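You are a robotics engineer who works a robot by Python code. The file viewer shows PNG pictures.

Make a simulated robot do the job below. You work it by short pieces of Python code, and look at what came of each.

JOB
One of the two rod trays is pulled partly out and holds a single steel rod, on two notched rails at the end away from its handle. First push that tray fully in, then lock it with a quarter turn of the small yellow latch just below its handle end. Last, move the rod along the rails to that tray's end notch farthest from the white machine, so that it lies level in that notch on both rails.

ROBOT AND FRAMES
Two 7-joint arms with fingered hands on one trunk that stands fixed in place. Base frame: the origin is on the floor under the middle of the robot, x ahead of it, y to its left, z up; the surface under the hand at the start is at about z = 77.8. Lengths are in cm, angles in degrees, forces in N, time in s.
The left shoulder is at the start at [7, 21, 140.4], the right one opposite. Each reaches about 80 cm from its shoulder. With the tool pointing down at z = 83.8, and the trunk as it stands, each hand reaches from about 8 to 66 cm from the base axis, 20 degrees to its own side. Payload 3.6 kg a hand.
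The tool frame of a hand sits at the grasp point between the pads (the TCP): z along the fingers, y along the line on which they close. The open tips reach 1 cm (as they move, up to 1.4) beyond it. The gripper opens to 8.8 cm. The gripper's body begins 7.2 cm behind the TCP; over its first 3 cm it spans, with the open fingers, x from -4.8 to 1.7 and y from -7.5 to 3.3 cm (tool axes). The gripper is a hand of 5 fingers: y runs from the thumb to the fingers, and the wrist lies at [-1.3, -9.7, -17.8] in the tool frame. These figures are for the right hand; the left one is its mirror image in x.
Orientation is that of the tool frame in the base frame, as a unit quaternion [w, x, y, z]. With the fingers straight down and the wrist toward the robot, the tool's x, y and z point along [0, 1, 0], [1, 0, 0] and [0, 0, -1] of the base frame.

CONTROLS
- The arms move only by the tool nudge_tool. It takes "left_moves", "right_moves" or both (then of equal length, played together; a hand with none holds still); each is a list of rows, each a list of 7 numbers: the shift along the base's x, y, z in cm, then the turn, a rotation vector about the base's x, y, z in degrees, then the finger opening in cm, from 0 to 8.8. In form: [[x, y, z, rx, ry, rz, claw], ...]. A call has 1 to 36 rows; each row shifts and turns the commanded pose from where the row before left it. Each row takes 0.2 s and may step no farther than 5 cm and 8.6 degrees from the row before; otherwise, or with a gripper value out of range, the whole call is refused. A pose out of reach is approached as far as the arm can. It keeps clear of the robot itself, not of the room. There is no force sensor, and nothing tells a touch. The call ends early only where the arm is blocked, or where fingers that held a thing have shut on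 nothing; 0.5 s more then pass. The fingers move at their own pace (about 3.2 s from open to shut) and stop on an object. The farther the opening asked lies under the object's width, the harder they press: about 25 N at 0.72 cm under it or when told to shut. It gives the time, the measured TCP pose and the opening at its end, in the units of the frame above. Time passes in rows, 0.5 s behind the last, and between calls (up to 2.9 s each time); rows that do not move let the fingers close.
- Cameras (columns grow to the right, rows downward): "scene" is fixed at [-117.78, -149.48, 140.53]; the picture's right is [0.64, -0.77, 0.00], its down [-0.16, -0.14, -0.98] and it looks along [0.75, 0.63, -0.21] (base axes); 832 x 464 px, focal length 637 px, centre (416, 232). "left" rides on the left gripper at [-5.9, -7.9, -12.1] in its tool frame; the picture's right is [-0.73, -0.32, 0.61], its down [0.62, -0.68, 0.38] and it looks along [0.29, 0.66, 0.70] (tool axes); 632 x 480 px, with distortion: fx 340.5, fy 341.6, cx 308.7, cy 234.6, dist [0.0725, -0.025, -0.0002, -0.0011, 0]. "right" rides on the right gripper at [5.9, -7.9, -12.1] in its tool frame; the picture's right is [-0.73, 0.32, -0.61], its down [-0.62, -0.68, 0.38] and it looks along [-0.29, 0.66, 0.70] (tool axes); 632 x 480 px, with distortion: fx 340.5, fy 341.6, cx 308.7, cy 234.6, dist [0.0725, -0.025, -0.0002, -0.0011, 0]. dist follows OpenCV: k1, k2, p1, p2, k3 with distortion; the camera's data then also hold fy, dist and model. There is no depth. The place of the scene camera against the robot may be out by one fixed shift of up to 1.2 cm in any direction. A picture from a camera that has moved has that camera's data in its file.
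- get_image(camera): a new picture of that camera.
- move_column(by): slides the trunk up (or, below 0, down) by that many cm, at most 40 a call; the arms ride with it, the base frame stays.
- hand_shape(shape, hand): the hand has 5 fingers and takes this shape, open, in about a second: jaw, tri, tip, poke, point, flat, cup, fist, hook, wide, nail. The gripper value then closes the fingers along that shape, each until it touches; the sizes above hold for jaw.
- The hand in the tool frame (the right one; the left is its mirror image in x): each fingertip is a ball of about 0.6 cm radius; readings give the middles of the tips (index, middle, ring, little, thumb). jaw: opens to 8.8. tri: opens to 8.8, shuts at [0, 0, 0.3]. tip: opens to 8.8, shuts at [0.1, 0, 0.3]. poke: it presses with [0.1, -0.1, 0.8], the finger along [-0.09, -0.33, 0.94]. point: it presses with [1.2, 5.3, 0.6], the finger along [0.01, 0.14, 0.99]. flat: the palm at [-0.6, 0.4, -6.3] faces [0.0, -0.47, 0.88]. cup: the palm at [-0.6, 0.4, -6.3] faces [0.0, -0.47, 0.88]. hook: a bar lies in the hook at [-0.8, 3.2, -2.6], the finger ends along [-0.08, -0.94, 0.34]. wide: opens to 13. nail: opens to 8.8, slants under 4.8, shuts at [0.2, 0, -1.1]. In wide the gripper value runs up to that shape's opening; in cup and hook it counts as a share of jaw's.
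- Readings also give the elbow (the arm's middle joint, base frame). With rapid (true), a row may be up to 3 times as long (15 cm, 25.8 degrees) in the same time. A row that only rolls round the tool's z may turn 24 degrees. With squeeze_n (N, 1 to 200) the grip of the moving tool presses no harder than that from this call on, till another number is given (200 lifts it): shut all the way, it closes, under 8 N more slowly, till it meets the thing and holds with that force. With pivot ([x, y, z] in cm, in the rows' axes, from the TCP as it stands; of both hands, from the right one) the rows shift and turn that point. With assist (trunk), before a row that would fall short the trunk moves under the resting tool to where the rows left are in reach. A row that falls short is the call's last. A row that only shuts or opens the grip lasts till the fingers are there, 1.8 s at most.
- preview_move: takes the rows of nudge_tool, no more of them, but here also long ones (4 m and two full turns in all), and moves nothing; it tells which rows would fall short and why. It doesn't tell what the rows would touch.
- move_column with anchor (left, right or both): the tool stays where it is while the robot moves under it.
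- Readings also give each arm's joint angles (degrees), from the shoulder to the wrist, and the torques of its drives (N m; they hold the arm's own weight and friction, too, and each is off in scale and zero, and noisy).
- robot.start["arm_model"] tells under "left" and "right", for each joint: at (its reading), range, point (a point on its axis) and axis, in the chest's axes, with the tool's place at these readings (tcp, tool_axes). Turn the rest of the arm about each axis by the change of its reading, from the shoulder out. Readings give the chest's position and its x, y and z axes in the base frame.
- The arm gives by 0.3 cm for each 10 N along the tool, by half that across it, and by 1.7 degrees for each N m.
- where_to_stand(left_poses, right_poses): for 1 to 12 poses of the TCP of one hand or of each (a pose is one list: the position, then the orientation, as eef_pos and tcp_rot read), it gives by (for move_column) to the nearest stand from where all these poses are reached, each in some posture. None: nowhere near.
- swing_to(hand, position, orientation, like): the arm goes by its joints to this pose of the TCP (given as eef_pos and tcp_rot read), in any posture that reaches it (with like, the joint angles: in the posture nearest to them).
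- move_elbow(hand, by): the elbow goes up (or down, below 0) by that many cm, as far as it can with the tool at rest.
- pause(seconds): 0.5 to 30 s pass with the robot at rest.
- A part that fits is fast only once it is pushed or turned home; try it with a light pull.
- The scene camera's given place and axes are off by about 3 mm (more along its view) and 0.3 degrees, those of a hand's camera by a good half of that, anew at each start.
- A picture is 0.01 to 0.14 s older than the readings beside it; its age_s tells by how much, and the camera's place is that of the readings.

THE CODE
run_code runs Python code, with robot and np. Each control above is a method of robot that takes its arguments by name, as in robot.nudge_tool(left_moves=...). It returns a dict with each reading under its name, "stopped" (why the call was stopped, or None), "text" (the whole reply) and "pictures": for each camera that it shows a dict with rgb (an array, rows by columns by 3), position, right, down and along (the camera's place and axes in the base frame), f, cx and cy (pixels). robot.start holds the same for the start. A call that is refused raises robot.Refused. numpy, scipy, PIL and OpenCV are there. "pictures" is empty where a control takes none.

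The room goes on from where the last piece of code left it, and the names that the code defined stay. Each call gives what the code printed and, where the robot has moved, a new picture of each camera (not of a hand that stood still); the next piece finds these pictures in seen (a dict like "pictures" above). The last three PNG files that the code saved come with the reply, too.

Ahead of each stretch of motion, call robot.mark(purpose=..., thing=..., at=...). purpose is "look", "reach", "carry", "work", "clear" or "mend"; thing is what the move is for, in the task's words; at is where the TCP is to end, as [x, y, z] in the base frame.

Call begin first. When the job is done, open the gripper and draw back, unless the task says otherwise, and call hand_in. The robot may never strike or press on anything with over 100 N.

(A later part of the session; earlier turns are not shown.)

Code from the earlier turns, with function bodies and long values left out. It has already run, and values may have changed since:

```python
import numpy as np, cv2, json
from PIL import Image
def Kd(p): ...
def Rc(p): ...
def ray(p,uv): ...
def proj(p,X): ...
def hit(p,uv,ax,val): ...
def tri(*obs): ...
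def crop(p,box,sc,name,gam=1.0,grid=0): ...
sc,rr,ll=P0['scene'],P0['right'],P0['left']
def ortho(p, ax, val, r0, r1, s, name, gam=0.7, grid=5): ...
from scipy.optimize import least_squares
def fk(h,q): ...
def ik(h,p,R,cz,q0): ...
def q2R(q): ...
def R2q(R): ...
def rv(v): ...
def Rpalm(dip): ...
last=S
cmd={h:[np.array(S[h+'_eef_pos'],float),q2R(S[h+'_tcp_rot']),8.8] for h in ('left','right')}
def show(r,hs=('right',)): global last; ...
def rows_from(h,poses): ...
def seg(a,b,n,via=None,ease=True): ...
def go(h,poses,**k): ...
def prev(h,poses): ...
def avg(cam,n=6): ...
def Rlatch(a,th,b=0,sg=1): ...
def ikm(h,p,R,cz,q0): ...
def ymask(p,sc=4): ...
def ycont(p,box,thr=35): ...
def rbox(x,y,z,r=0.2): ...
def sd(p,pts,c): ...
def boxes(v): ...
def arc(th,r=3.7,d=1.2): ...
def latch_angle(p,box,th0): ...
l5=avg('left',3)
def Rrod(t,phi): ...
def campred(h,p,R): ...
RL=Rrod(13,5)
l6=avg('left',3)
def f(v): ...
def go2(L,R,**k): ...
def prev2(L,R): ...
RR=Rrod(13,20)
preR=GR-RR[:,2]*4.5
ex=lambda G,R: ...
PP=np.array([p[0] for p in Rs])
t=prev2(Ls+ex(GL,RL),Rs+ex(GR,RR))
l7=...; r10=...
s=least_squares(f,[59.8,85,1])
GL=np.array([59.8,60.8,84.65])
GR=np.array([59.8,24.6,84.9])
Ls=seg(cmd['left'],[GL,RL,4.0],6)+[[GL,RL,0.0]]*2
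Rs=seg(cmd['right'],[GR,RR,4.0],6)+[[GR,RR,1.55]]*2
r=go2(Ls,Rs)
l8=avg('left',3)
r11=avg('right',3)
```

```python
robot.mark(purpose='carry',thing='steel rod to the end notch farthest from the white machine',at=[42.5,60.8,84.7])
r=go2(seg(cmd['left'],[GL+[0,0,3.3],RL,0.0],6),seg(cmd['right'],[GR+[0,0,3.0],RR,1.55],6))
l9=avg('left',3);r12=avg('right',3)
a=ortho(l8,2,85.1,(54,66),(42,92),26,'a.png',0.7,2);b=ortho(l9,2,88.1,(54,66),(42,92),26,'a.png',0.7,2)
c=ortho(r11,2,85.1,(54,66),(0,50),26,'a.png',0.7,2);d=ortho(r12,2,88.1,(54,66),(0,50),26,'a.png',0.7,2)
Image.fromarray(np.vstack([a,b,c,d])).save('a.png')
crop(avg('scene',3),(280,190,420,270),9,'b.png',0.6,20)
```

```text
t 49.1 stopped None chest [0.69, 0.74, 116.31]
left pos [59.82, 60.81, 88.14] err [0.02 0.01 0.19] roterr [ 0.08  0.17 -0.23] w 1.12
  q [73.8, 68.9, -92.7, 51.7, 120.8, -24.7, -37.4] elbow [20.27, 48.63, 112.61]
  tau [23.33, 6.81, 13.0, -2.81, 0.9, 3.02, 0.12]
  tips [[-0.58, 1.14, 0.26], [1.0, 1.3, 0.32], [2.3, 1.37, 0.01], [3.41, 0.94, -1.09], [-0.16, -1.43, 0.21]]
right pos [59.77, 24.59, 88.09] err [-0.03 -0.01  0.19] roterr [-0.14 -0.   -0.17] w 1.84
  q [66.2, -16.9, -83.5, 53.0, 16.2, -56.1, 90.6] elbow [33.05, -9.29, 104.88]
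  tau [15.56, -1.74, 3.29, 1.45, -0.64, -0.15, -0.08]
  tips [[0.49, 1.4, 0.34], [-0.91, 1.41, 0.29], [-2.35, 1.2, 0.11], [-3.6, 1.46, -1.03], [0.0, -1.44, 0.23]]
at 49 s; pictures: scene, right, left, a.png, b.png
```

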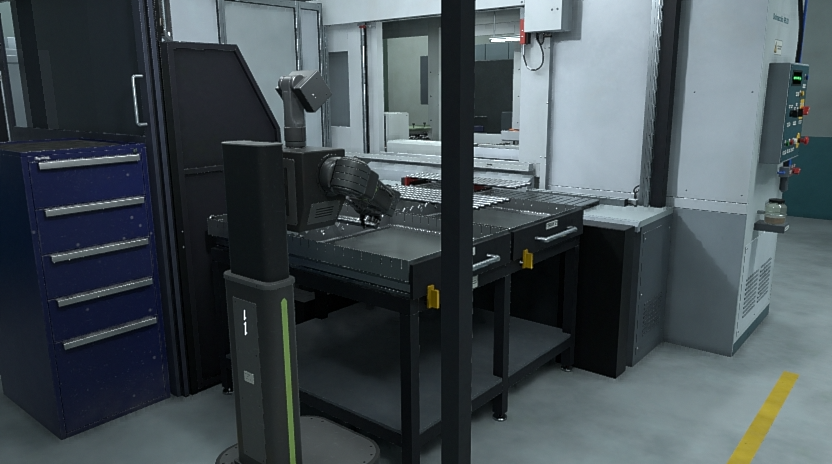

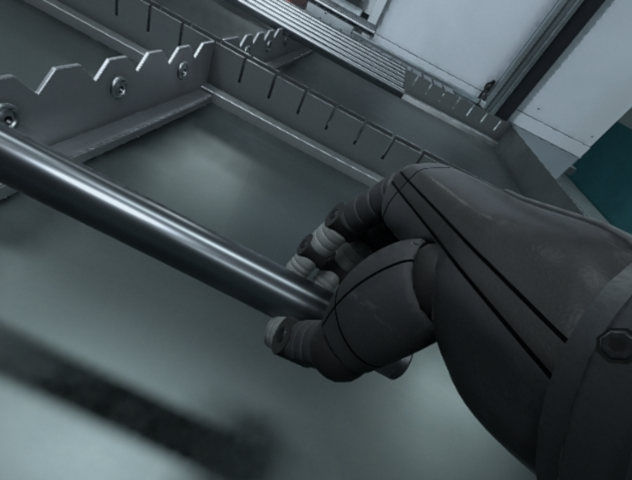

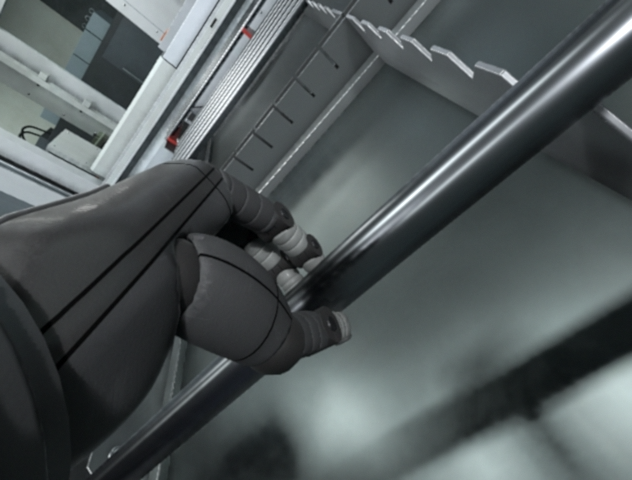

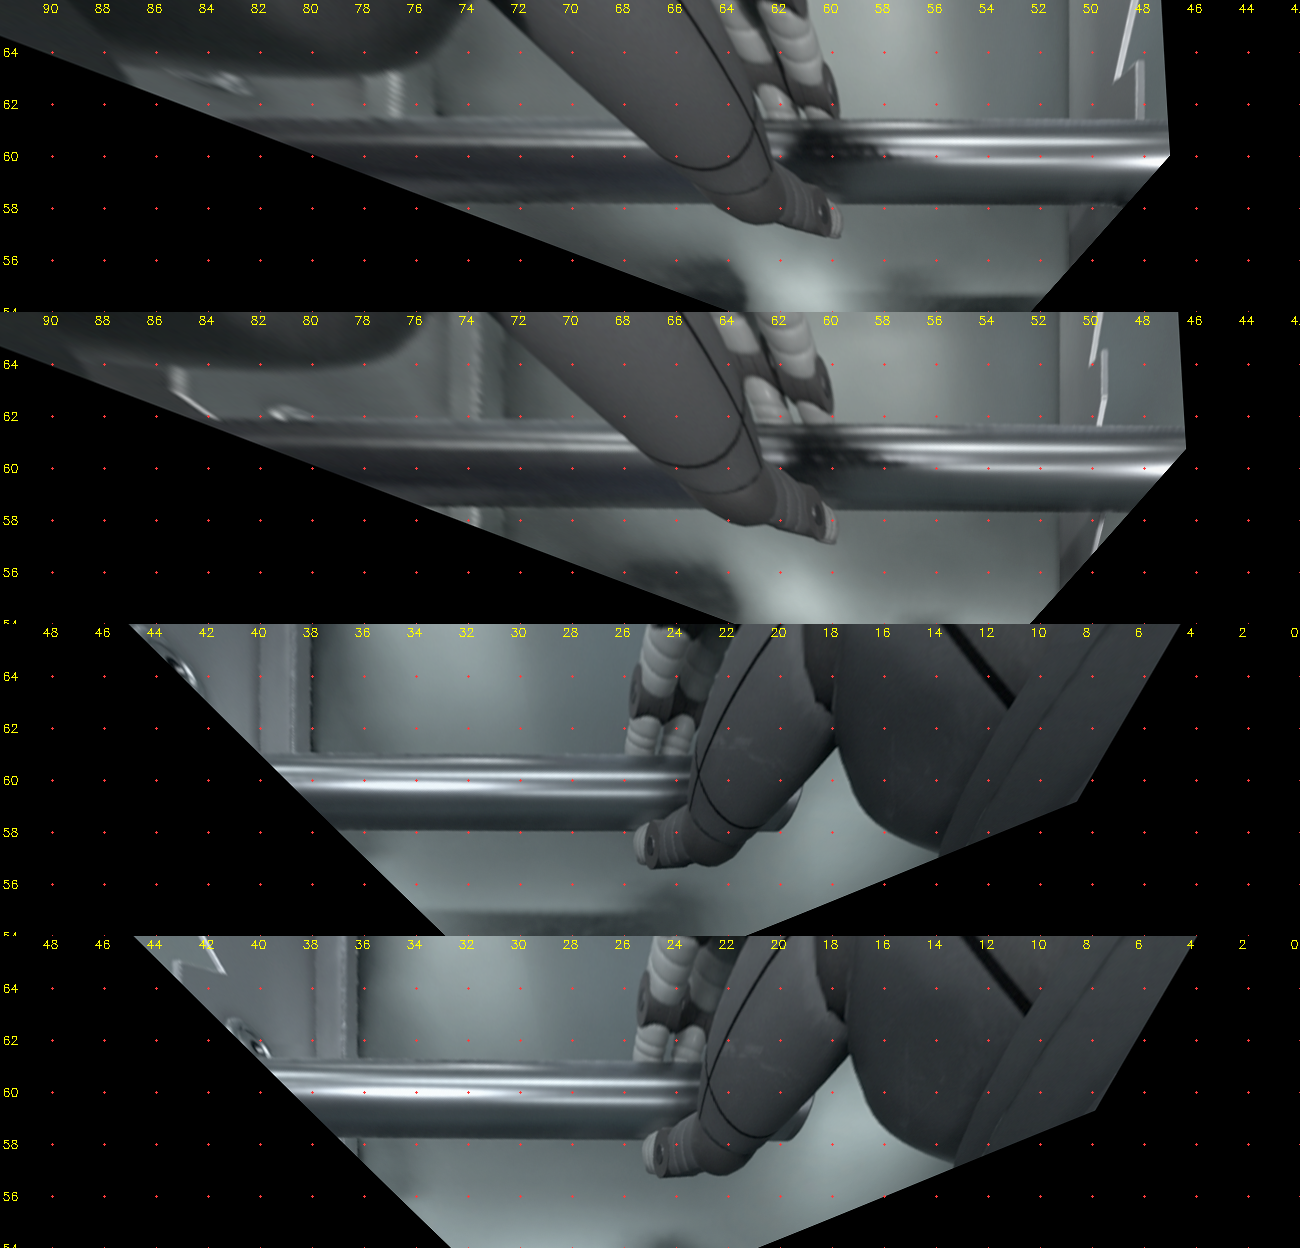

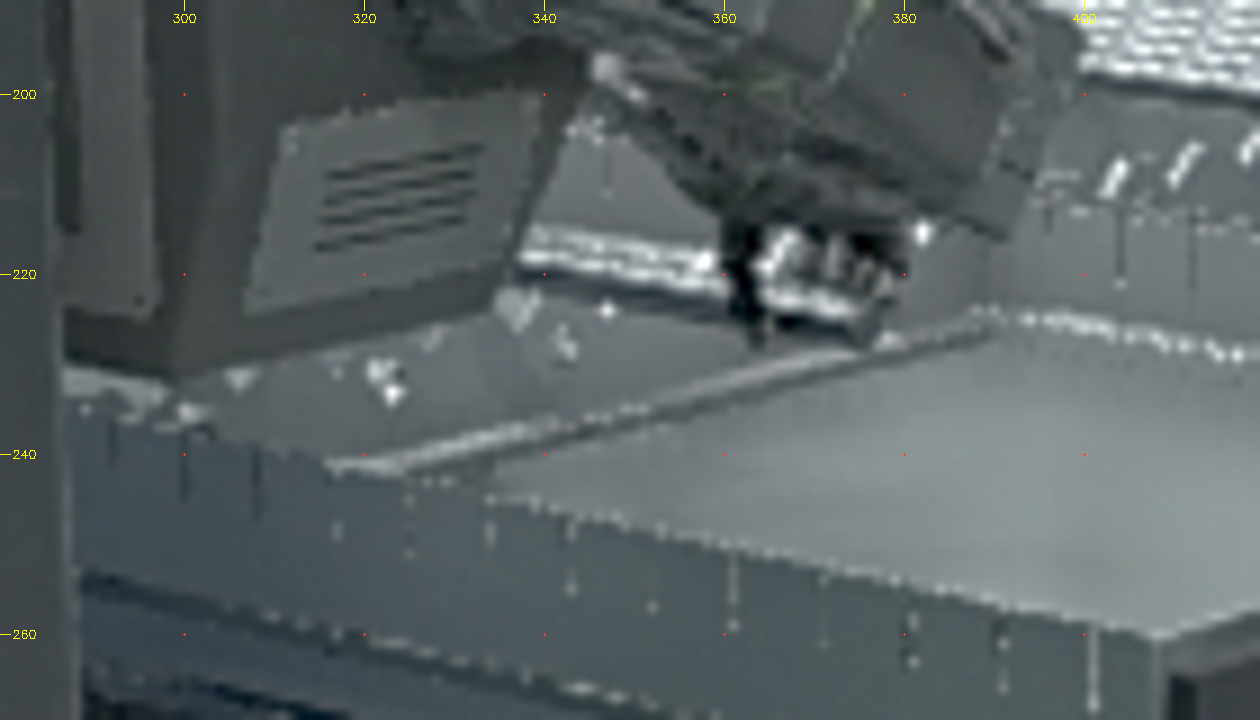

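```python
D=np.array([-17.35,0,0])
r=go2(seg(cmd['left'],[GL+D+[0,0,2.9],RL,0.0],14),seg(cmd['right'],[GR+D+[0,0,2.7],RR,1.55],14))
l10=avg('left',3);r13=avg('right',3)
a=ortho(l10,2,87.8,(35,50),(42,92),26,'a.png',0.7,2);b=ortho(l10,2,85.05,(33,63),(42,92),26,'a.png',0.7,2)
d=ortho(r13,2,87.8,(35,50),(0,50),26,'a.png',0.7,2)
Image.fromarray(np.vstack([a,b,d])).save('a.png')
a=ortho(l10,1,96,(78,90),(34,72),34,'b.png',0.6,2);b=ortho(r13,1,48.0,(78,90),(34,72),34,'b.png',0.6,2);c=ortho(l10,1,48.3,(78,90),(34,72),34,'b.png',0.6,2)
Image.fromarray(np.vstack([a,b,c])).save('b.png')
crop(avg('scene',3),(190,180,400,270),7,'c.png',0.6,20)
```

```text
t 52.5 stopped None chest [0.44, 0.7, 116.41]
left pos [42.05, 60.78, 87.77] err [-0.4  -0.02  0.22] roterr [ 0.16  0.09 -0.22] w 1.11
  q [70.9, 101.5, -99.5, 90.5, 119.3, -12.8, -36.1] elbow [3.77, 51.92, 117.08]
  tau [11.84, 8.2, 15.27, -2.0, 0.54, 3.06, 0.16]
  tips [[-0.58, 1.14, 0.26], [0.98, 1.28, 0.29], [2.3, 1.37, 0.01], [3.41, 0.94, -1.09], [-0.24, -1.43, 0.2]]
right pos [42.15, 24.63, 87.89] err [-0.3   0.03  0.29] roterr [-0.14 -0.   -0.17] w 1.82
  q [77.1, -14.2, -107.1, 91.2, 22.3, -81.3, 124.9] elbow [34.97, -10.87, 108.97]
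  tau [13.17, -0.32, 4.75, 0.49, -0.53, -0.42, -0.19]
  tips [[0.49, 1.4, 0.34], [-0.91, 1.41, 0.29], [-2.41, 1.19, 0.19], [-3.6, 1.46, -1.03], [0.0, -1.44, 0.23]]
at 53 s; pictures: scene, right, left, a.png, b.png, c.png
```

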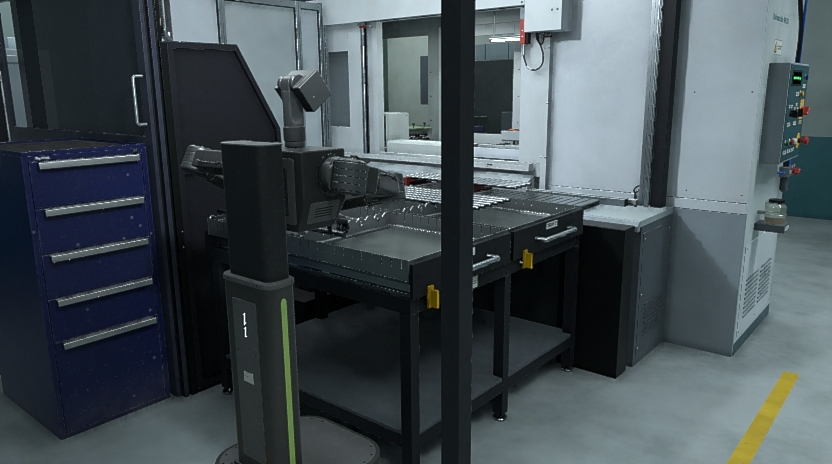

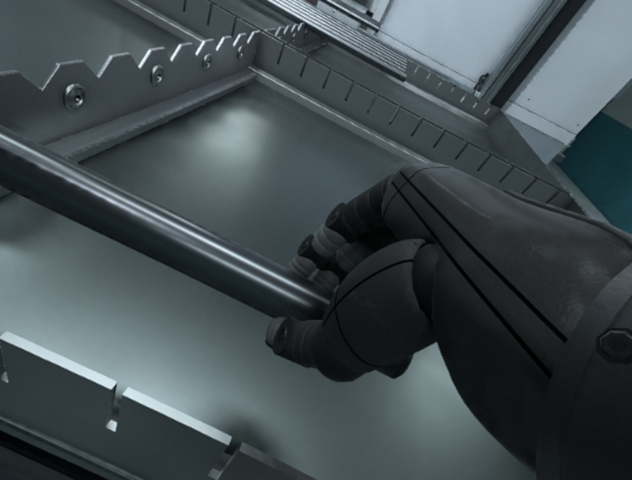

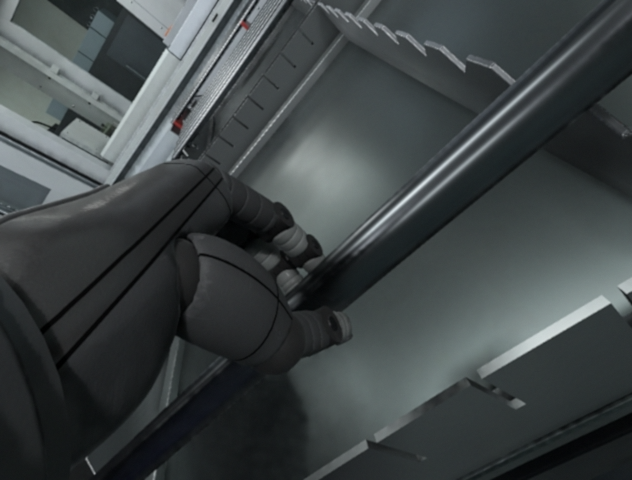

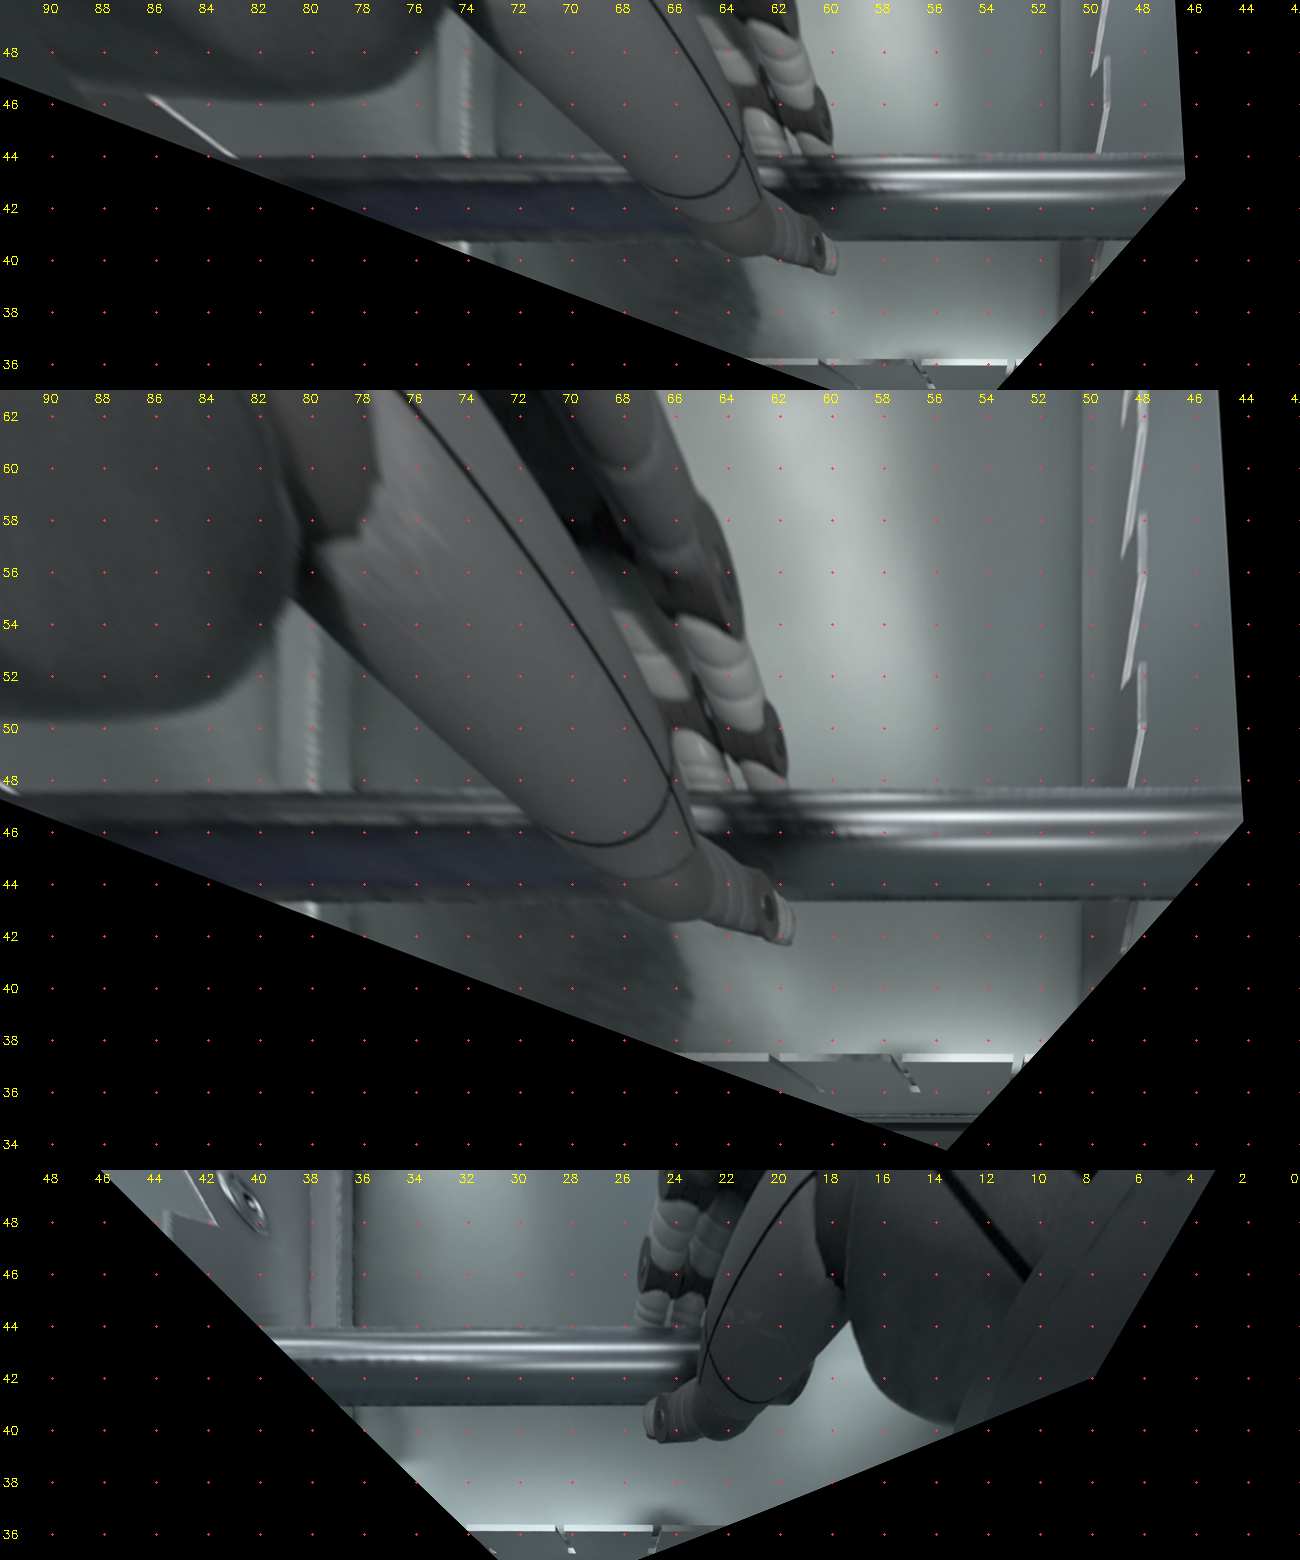

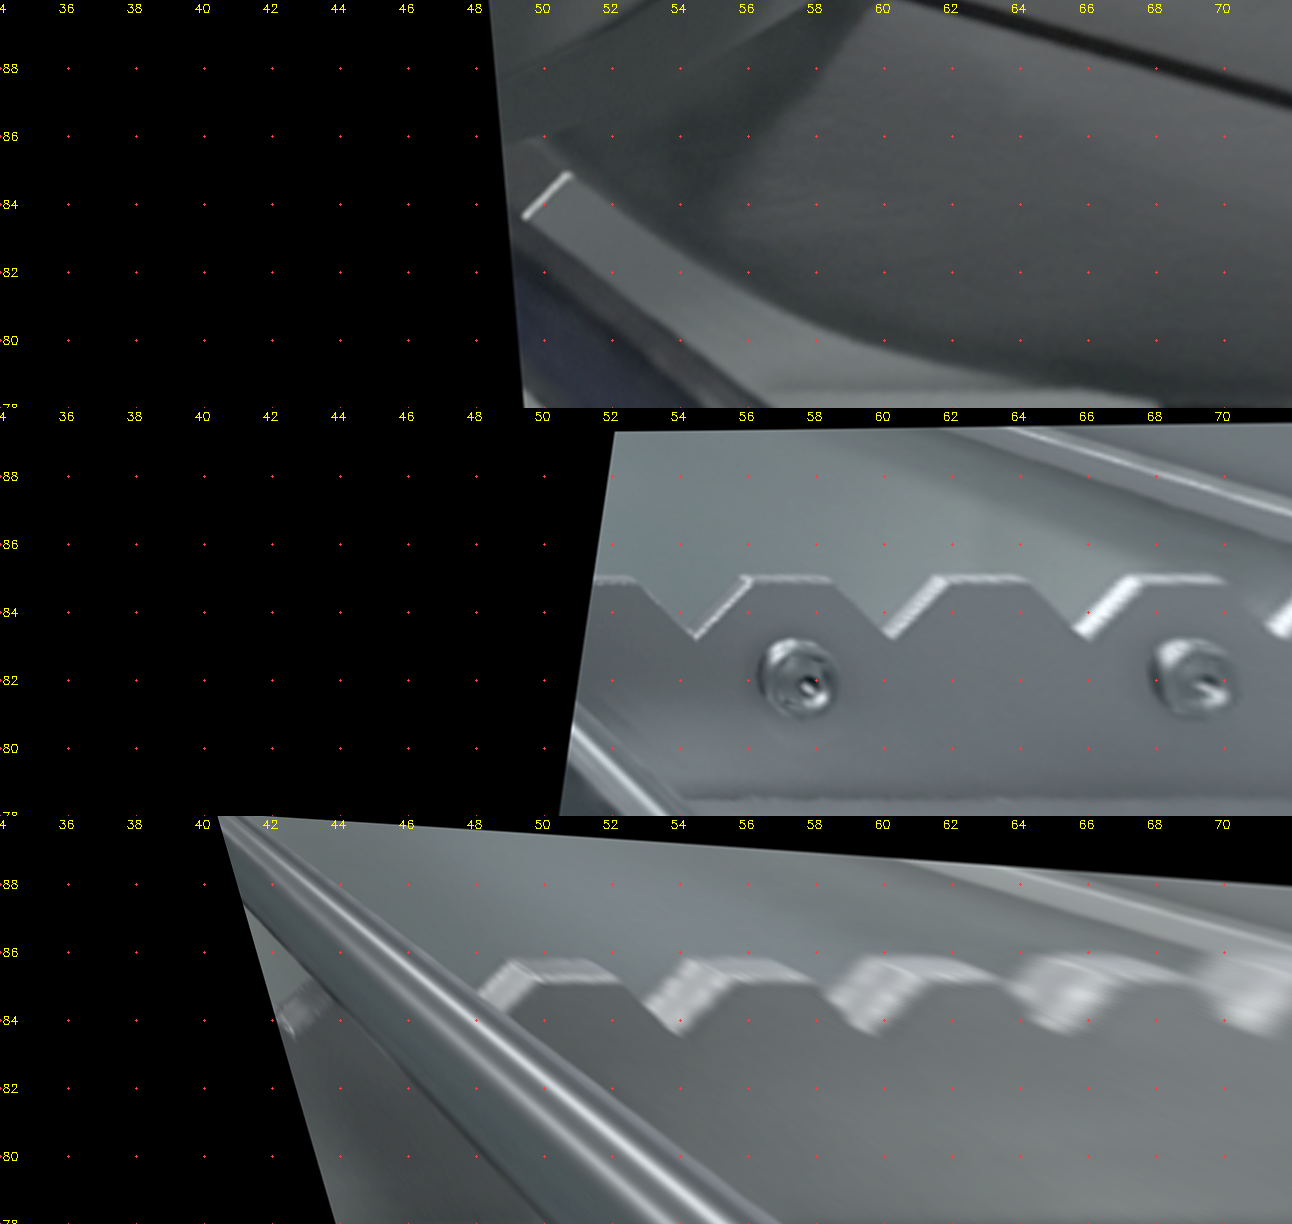

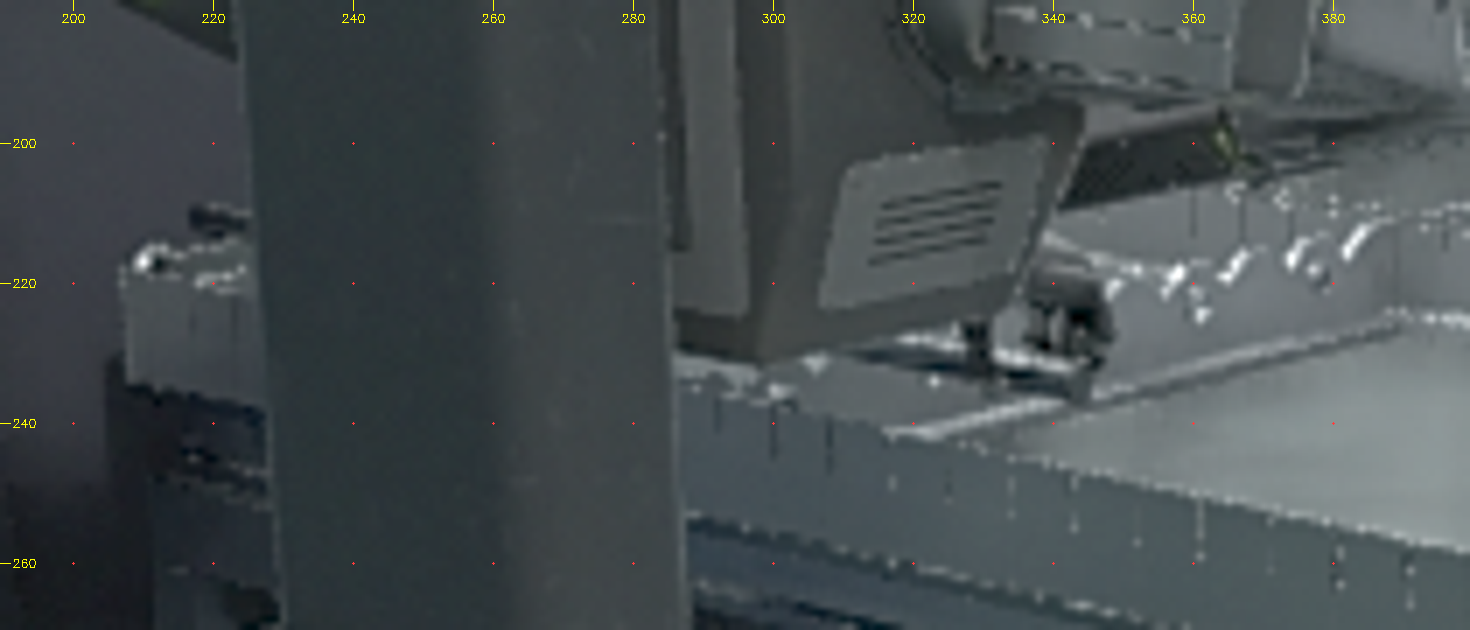

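```python
D=np.array([-17.08,0,0])
r=go2(seg(cmd['left'],[GL+D+[0,0,-0.1],RL,0.0],8),seg(cmd['right'],[GR+D+[0,0,-0.05],RR,1.55],8))
l11=avg('left',3);r14=avg('right',3)
a=ortho(l11,2,85.1,(35,53),(42,92),26,'a.png',0.7,2)
d=ortho(r14,2,85.1,(35,50),(0,50),26,'a.png',0.7,2)
Image.fromarray(np.vstack([a,d])).save('a.png')
crop(avg('scene',3),(190,180,400,270),7,'c.png',0.6,20)
```

```text
t 55.5 stopped None chest [0.47, 0.61, 116.32]
left pos [42.72, 60.8, 84.87] err [0.   0.   0.32] roterr [ 0.16  0.09 -0.22] w 1.13
  q [76.0, 98.1, -108.3, 87.2, 129.3, -9.6, -46.3] elbow [5.24, 51.72, 115.8]
  tau [11.13, 5.9, 12.96, -0.37, 0.61, 1.99, 0.14]
  tips [[-0.58, 1.14, 0.26], [0.98, 1.28, 0.29], [2.3, 1.37, 0.01], [3.41, 0.94, -1.09], [-0.12, -1.52, 0.16]]
right pos [42.74, 24.74, 84.88] err [0.02 0.14 0.03] roterr [-0.14 -0.   -0.17] w 1.74
  q [65.8, -12.4, -102.4, 87.4, 12.3, -80.9, 117.2] elbow [33.39, -11.92, 104.11]
  tau [13.55, -2.76, 5.54, 1.61, -1.06, -0.05, -0.07]
  tips [[0.49, 1.4, 0.34], [-0.91, 1.41, 0.29], [-2.39, 1.21, 0.03], [-3.69, 1.56, -1.06], [0.0, -1.44, 0.23]]
at 55 s; pictures: scene, right, left, a.png, c.png
```

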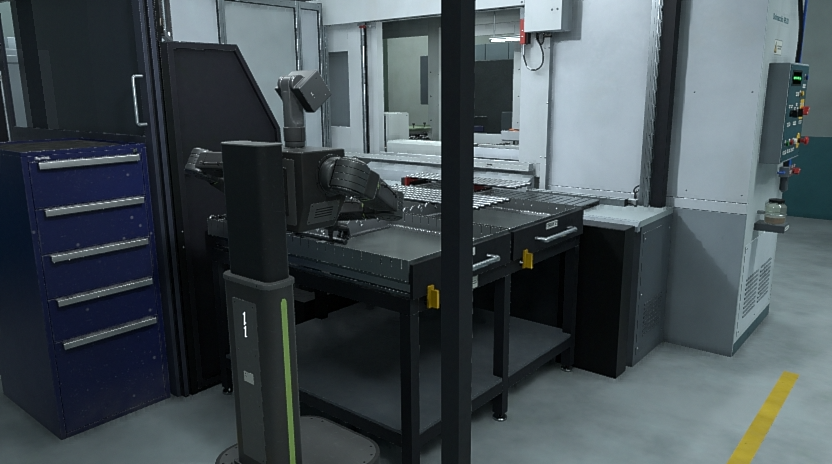

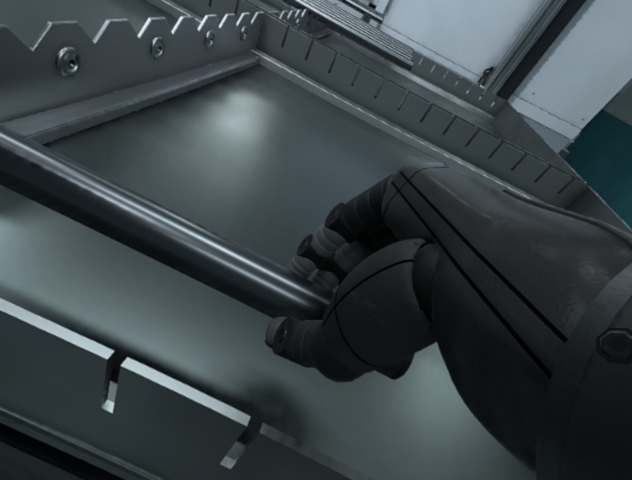

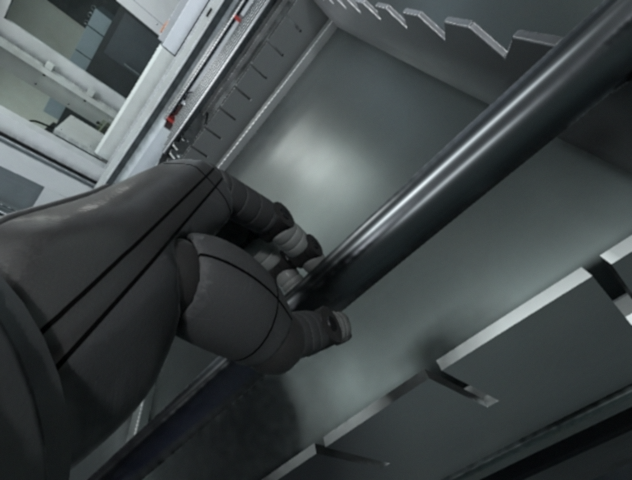

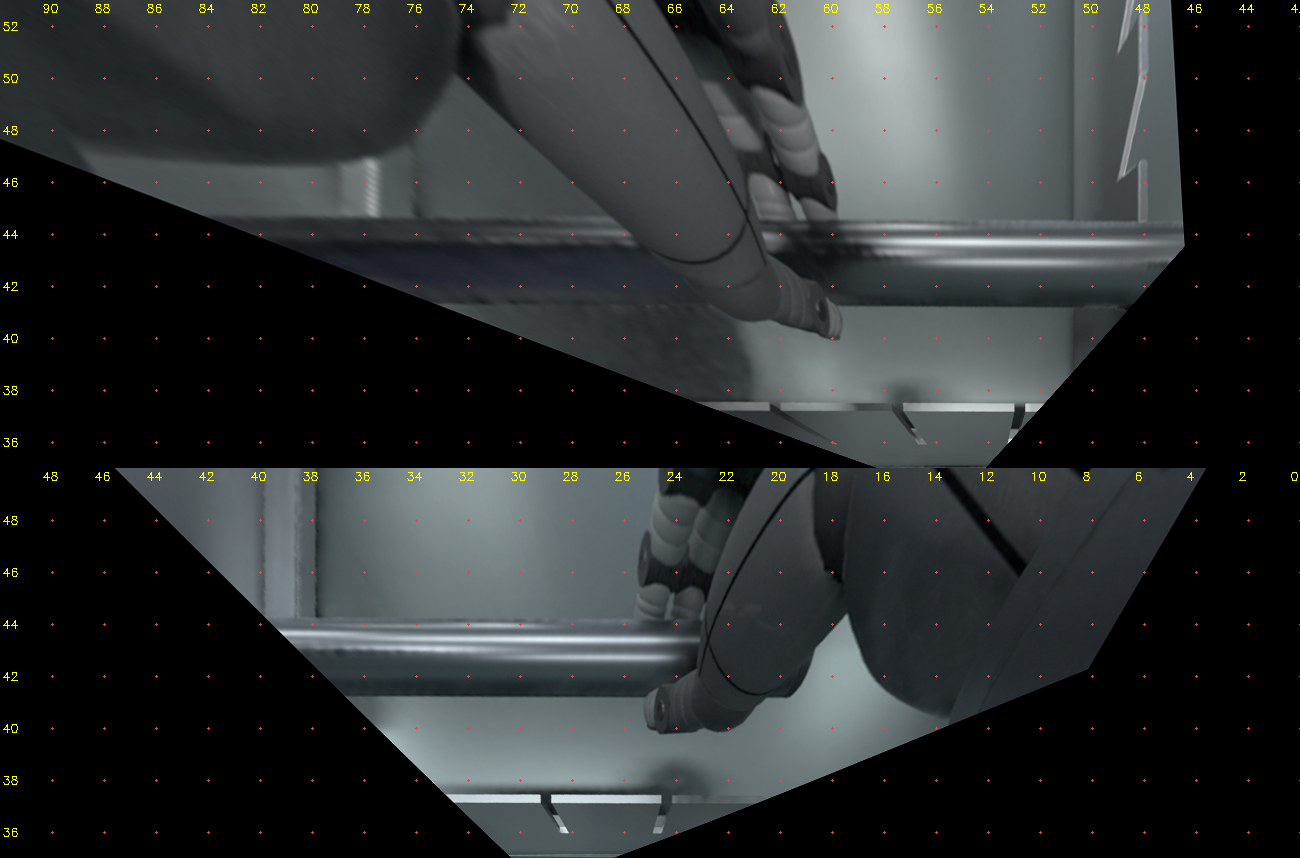

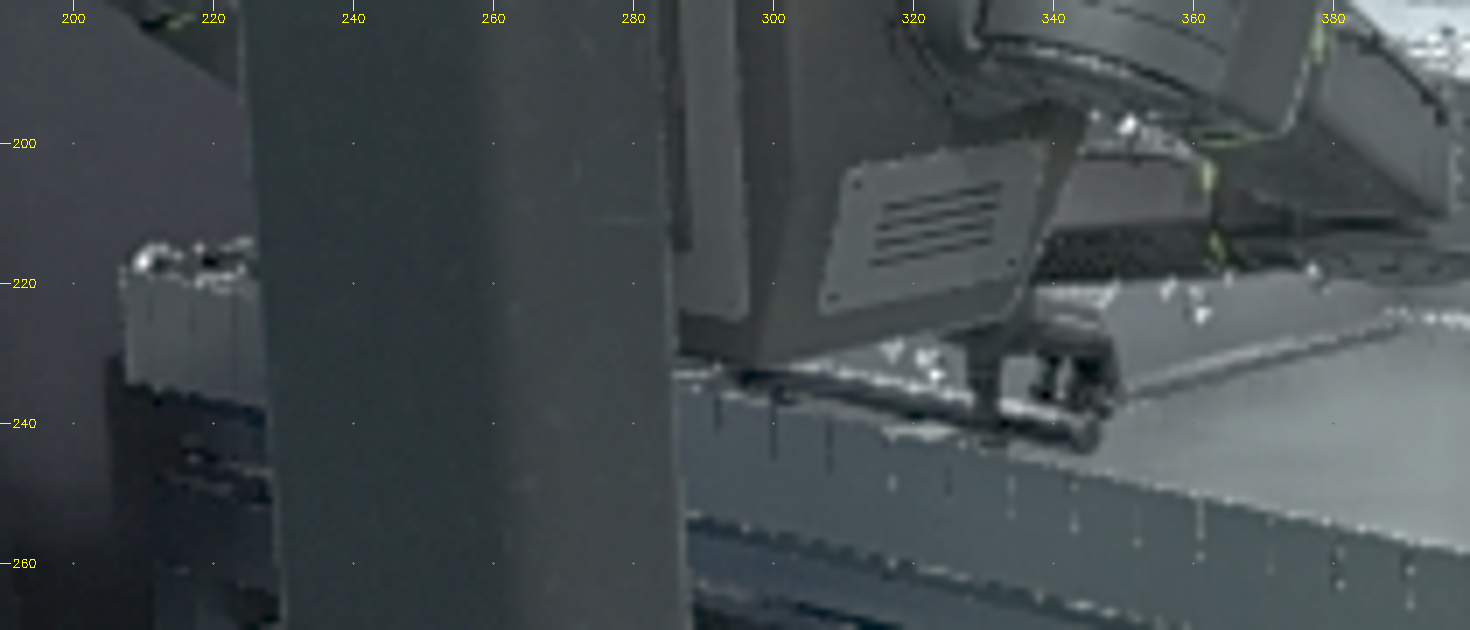

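```python
pl=cmd['left'][0]+[-0.15,0,-0.25];pr=cmd['right'][0]+[-0.15,0,0]
RL2=Rrod(6,5);eL=np.array([33.5,58,97.]);eR=np.array([43,8,95.])
print(proj(campred('left',eL,RL2),[[42.45,96,85],[42.45,101,85],[42.45,48,85],[37.4,48,85]]).tolist())
Ls=[[pl,RL,0.0],[pl,RL,4.0],[pl,RL,4.0]]+seg([pl,RL,4.0],[eL,RL2,4.0],11,via=[pl+[-1.2,-0.6,10]])
Rs=[[pr,RR,1.55],[pr,RR,4.0],[pr,RR,4.0]]+seg([pr,RR,4.0],[eR,Rrod(13,28),4.0],11,via=[pr+[-0.8,-4,9]])
t=prev2(Ls,Rs)
if t.startswith('every row'):
    robot.mark(purpose='clear',thing='steel rod',at=[float(x) for x in eL])
    r=go2(Ls,Rs)
    l12=avg('left',4);r15=avg('right',3)
    a=ortho(l12,2,85.1,(33,63),(35,110),18,'a.png',0.6,5);d=ortho(r15,2,85.1,(33,63),(-20,55),18,'a.png',0.6,5)
    Image.fromarray(np.vstack([a,d])).save('a.png')
    a=ortho(l12,1,96,(78,90),(34,62),40,'b.png',0.55,2);b=ortho(l6,1,96,(78,90),(34+17.25,62+17.25),40,'b.png',0.55,2)
    Image.fromarray(np.vstack([a,b])).save('b.png')
    crop(avg('scene',4),(190,170,600,330),3.6,'c.png',0.6,20)
```

```text
[[154.06702574938717, 456.7534553954265], [132.6265503864149, 475.2678881357632], [494.3615874129166, 167.81488784944895], [547.4943449226212, 208.60828799094077]]
every row is in reach
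left fingertips at the last pose, as now bent (base frame): [[34.6, 57.5, 96.9], [34.7, 59.1, 97.1], [34.7, 60.4, 97.5], [34.1, 61.5, 98.6], [32.0, 58.0, 96.8]]
right fingertips at the last pose, as now bent (base frame): [[44.3, 8.6, 95.4], [44.4, 7.4, 94.8], [44.2, 6.0, 94.2], [44.5, 4.4, 94.7], [41.5, 8.1, 94.6]]
t 60.7 stopped None chest [0.18, 0.2, 116.55]
left pos [33.51, 58.03, 97.09] err [0.01 0.03 0.09] roterr [ 0.03 -0.33  0.05] w 4.03
  q [64.6, 121.1, -83.1, 109.3, 106.5, -28.4, -19.8] elbow [-5.24, 48.66, 122.81]
  tau [0.19, 4.68, 5.59, -1.02, 0.02, 0.45, -0.16]
  tips [[-0.55, 2.64, 0.38], [1.0, 2.61, 0.32], [2.34, 2.58, 0.03], [3.64, 2.8, -1.02], [0.02, -2.77, 0.28]]
right pos [42.97, 8.17, 95.19] err [-0.03  0.17  0.19] roterr [ 0.11 -0.1  -0.16] w 4.0
  q [93.5, 18.5, -111.8, 128.3, 20.3, -75.5, 135.7] elbow [37.09, -28.5, 117.47]
  tau [13.57, 1.24, 4.43, 0.23, -0.66, -0.2, -0.11]
  tips [[0.44, 2.6, 0.26], [-0.98, 2.59, 0.29], [-2.31, 2.76, 0.04], [-3.54, 2.73, -0.91], [-0.04, -2.77, 0.25]]
at 61 s; pictures: scene, right, left, a.png, b.png, c.png
```

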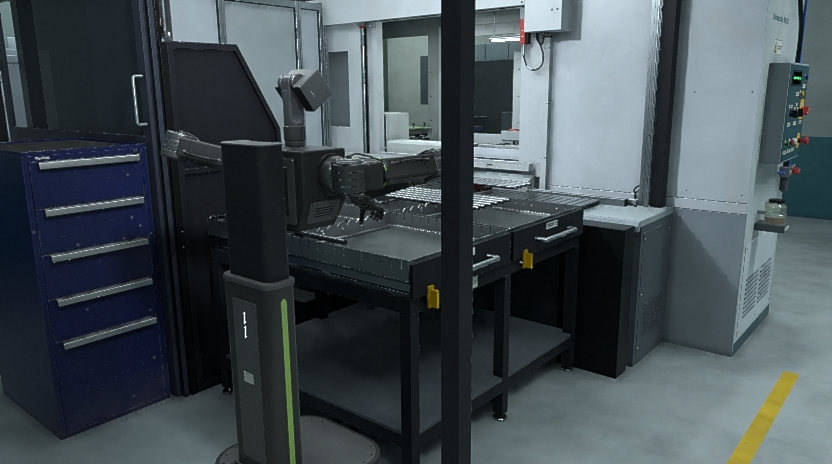

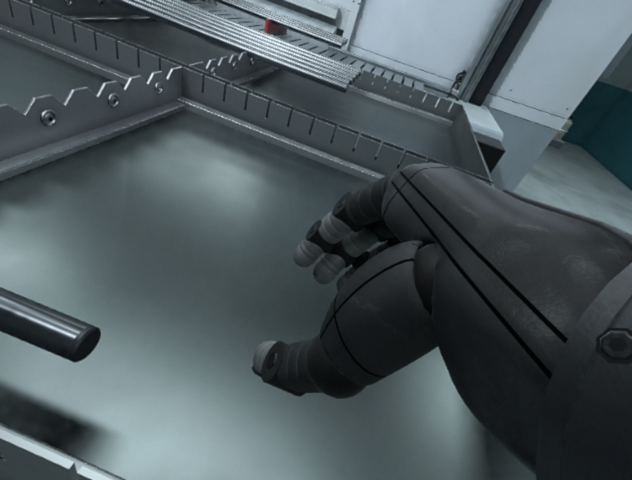

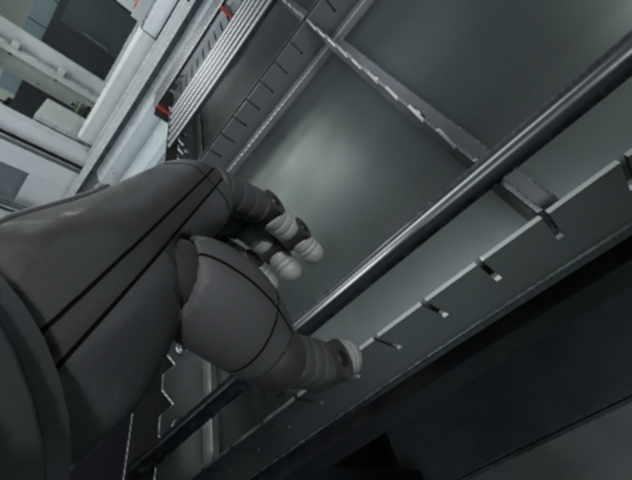

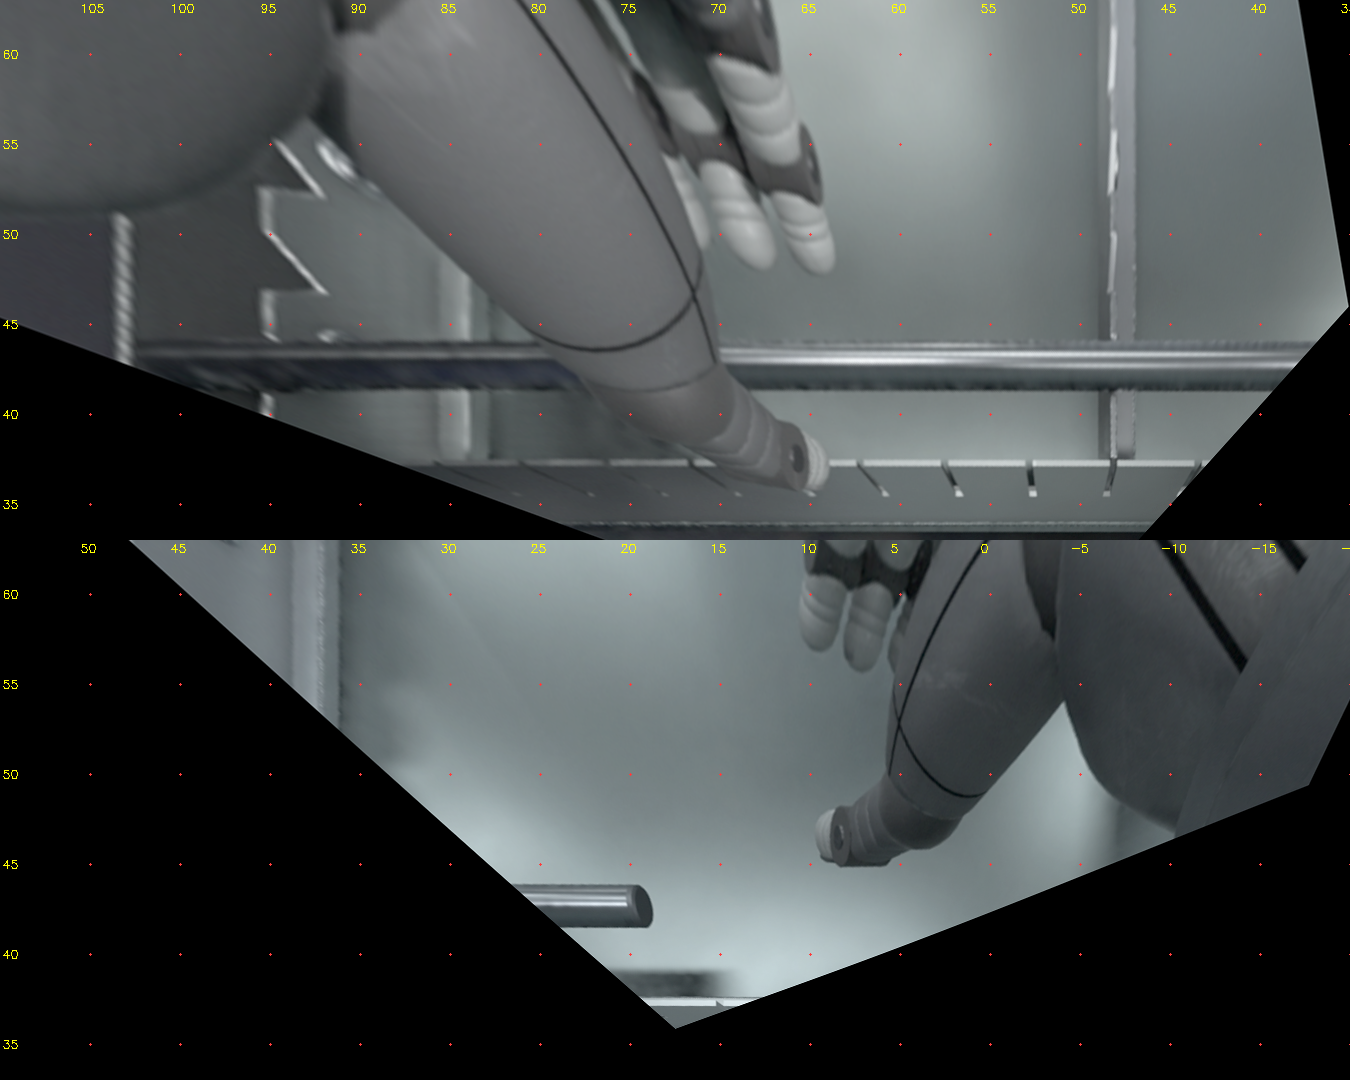

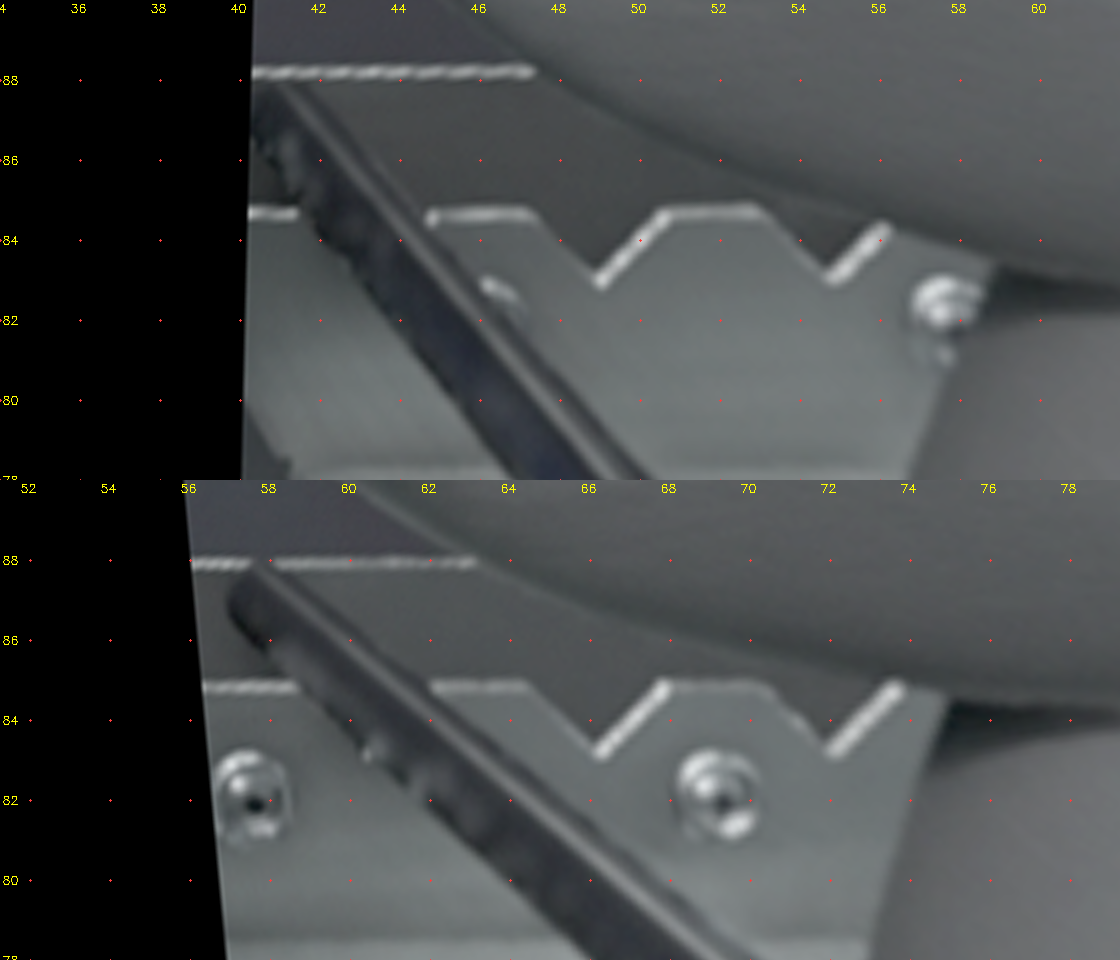

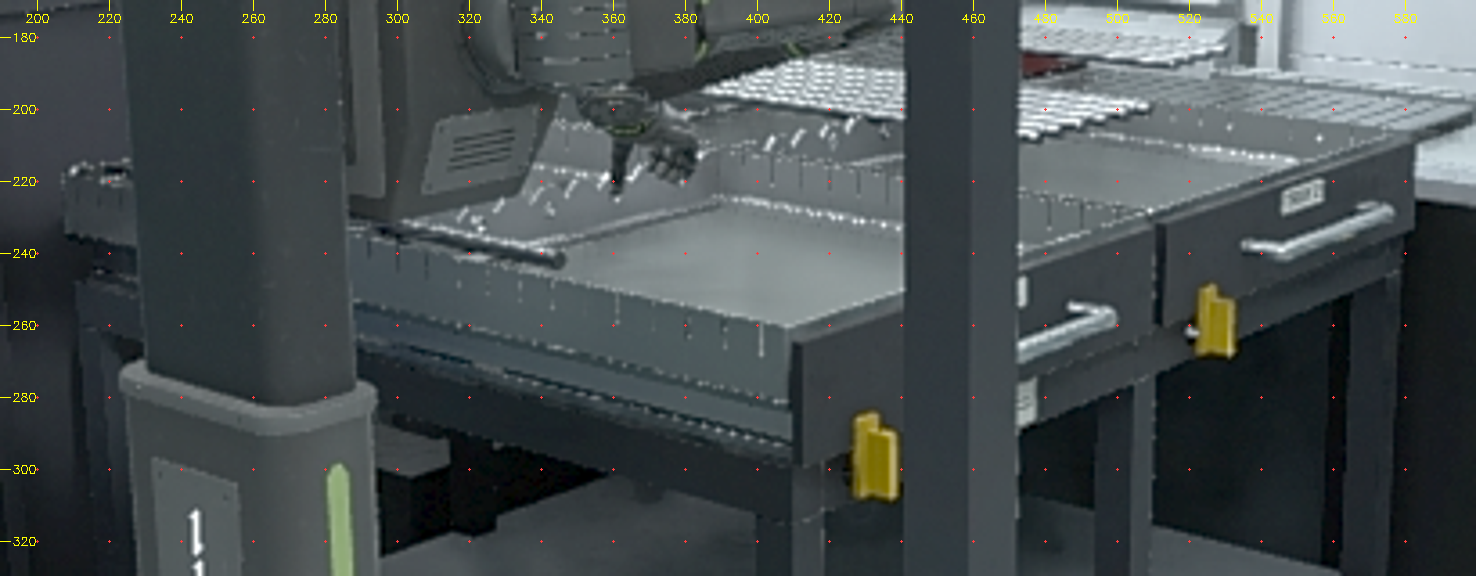

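Request:
hand_in()

```text
Handed in.
```

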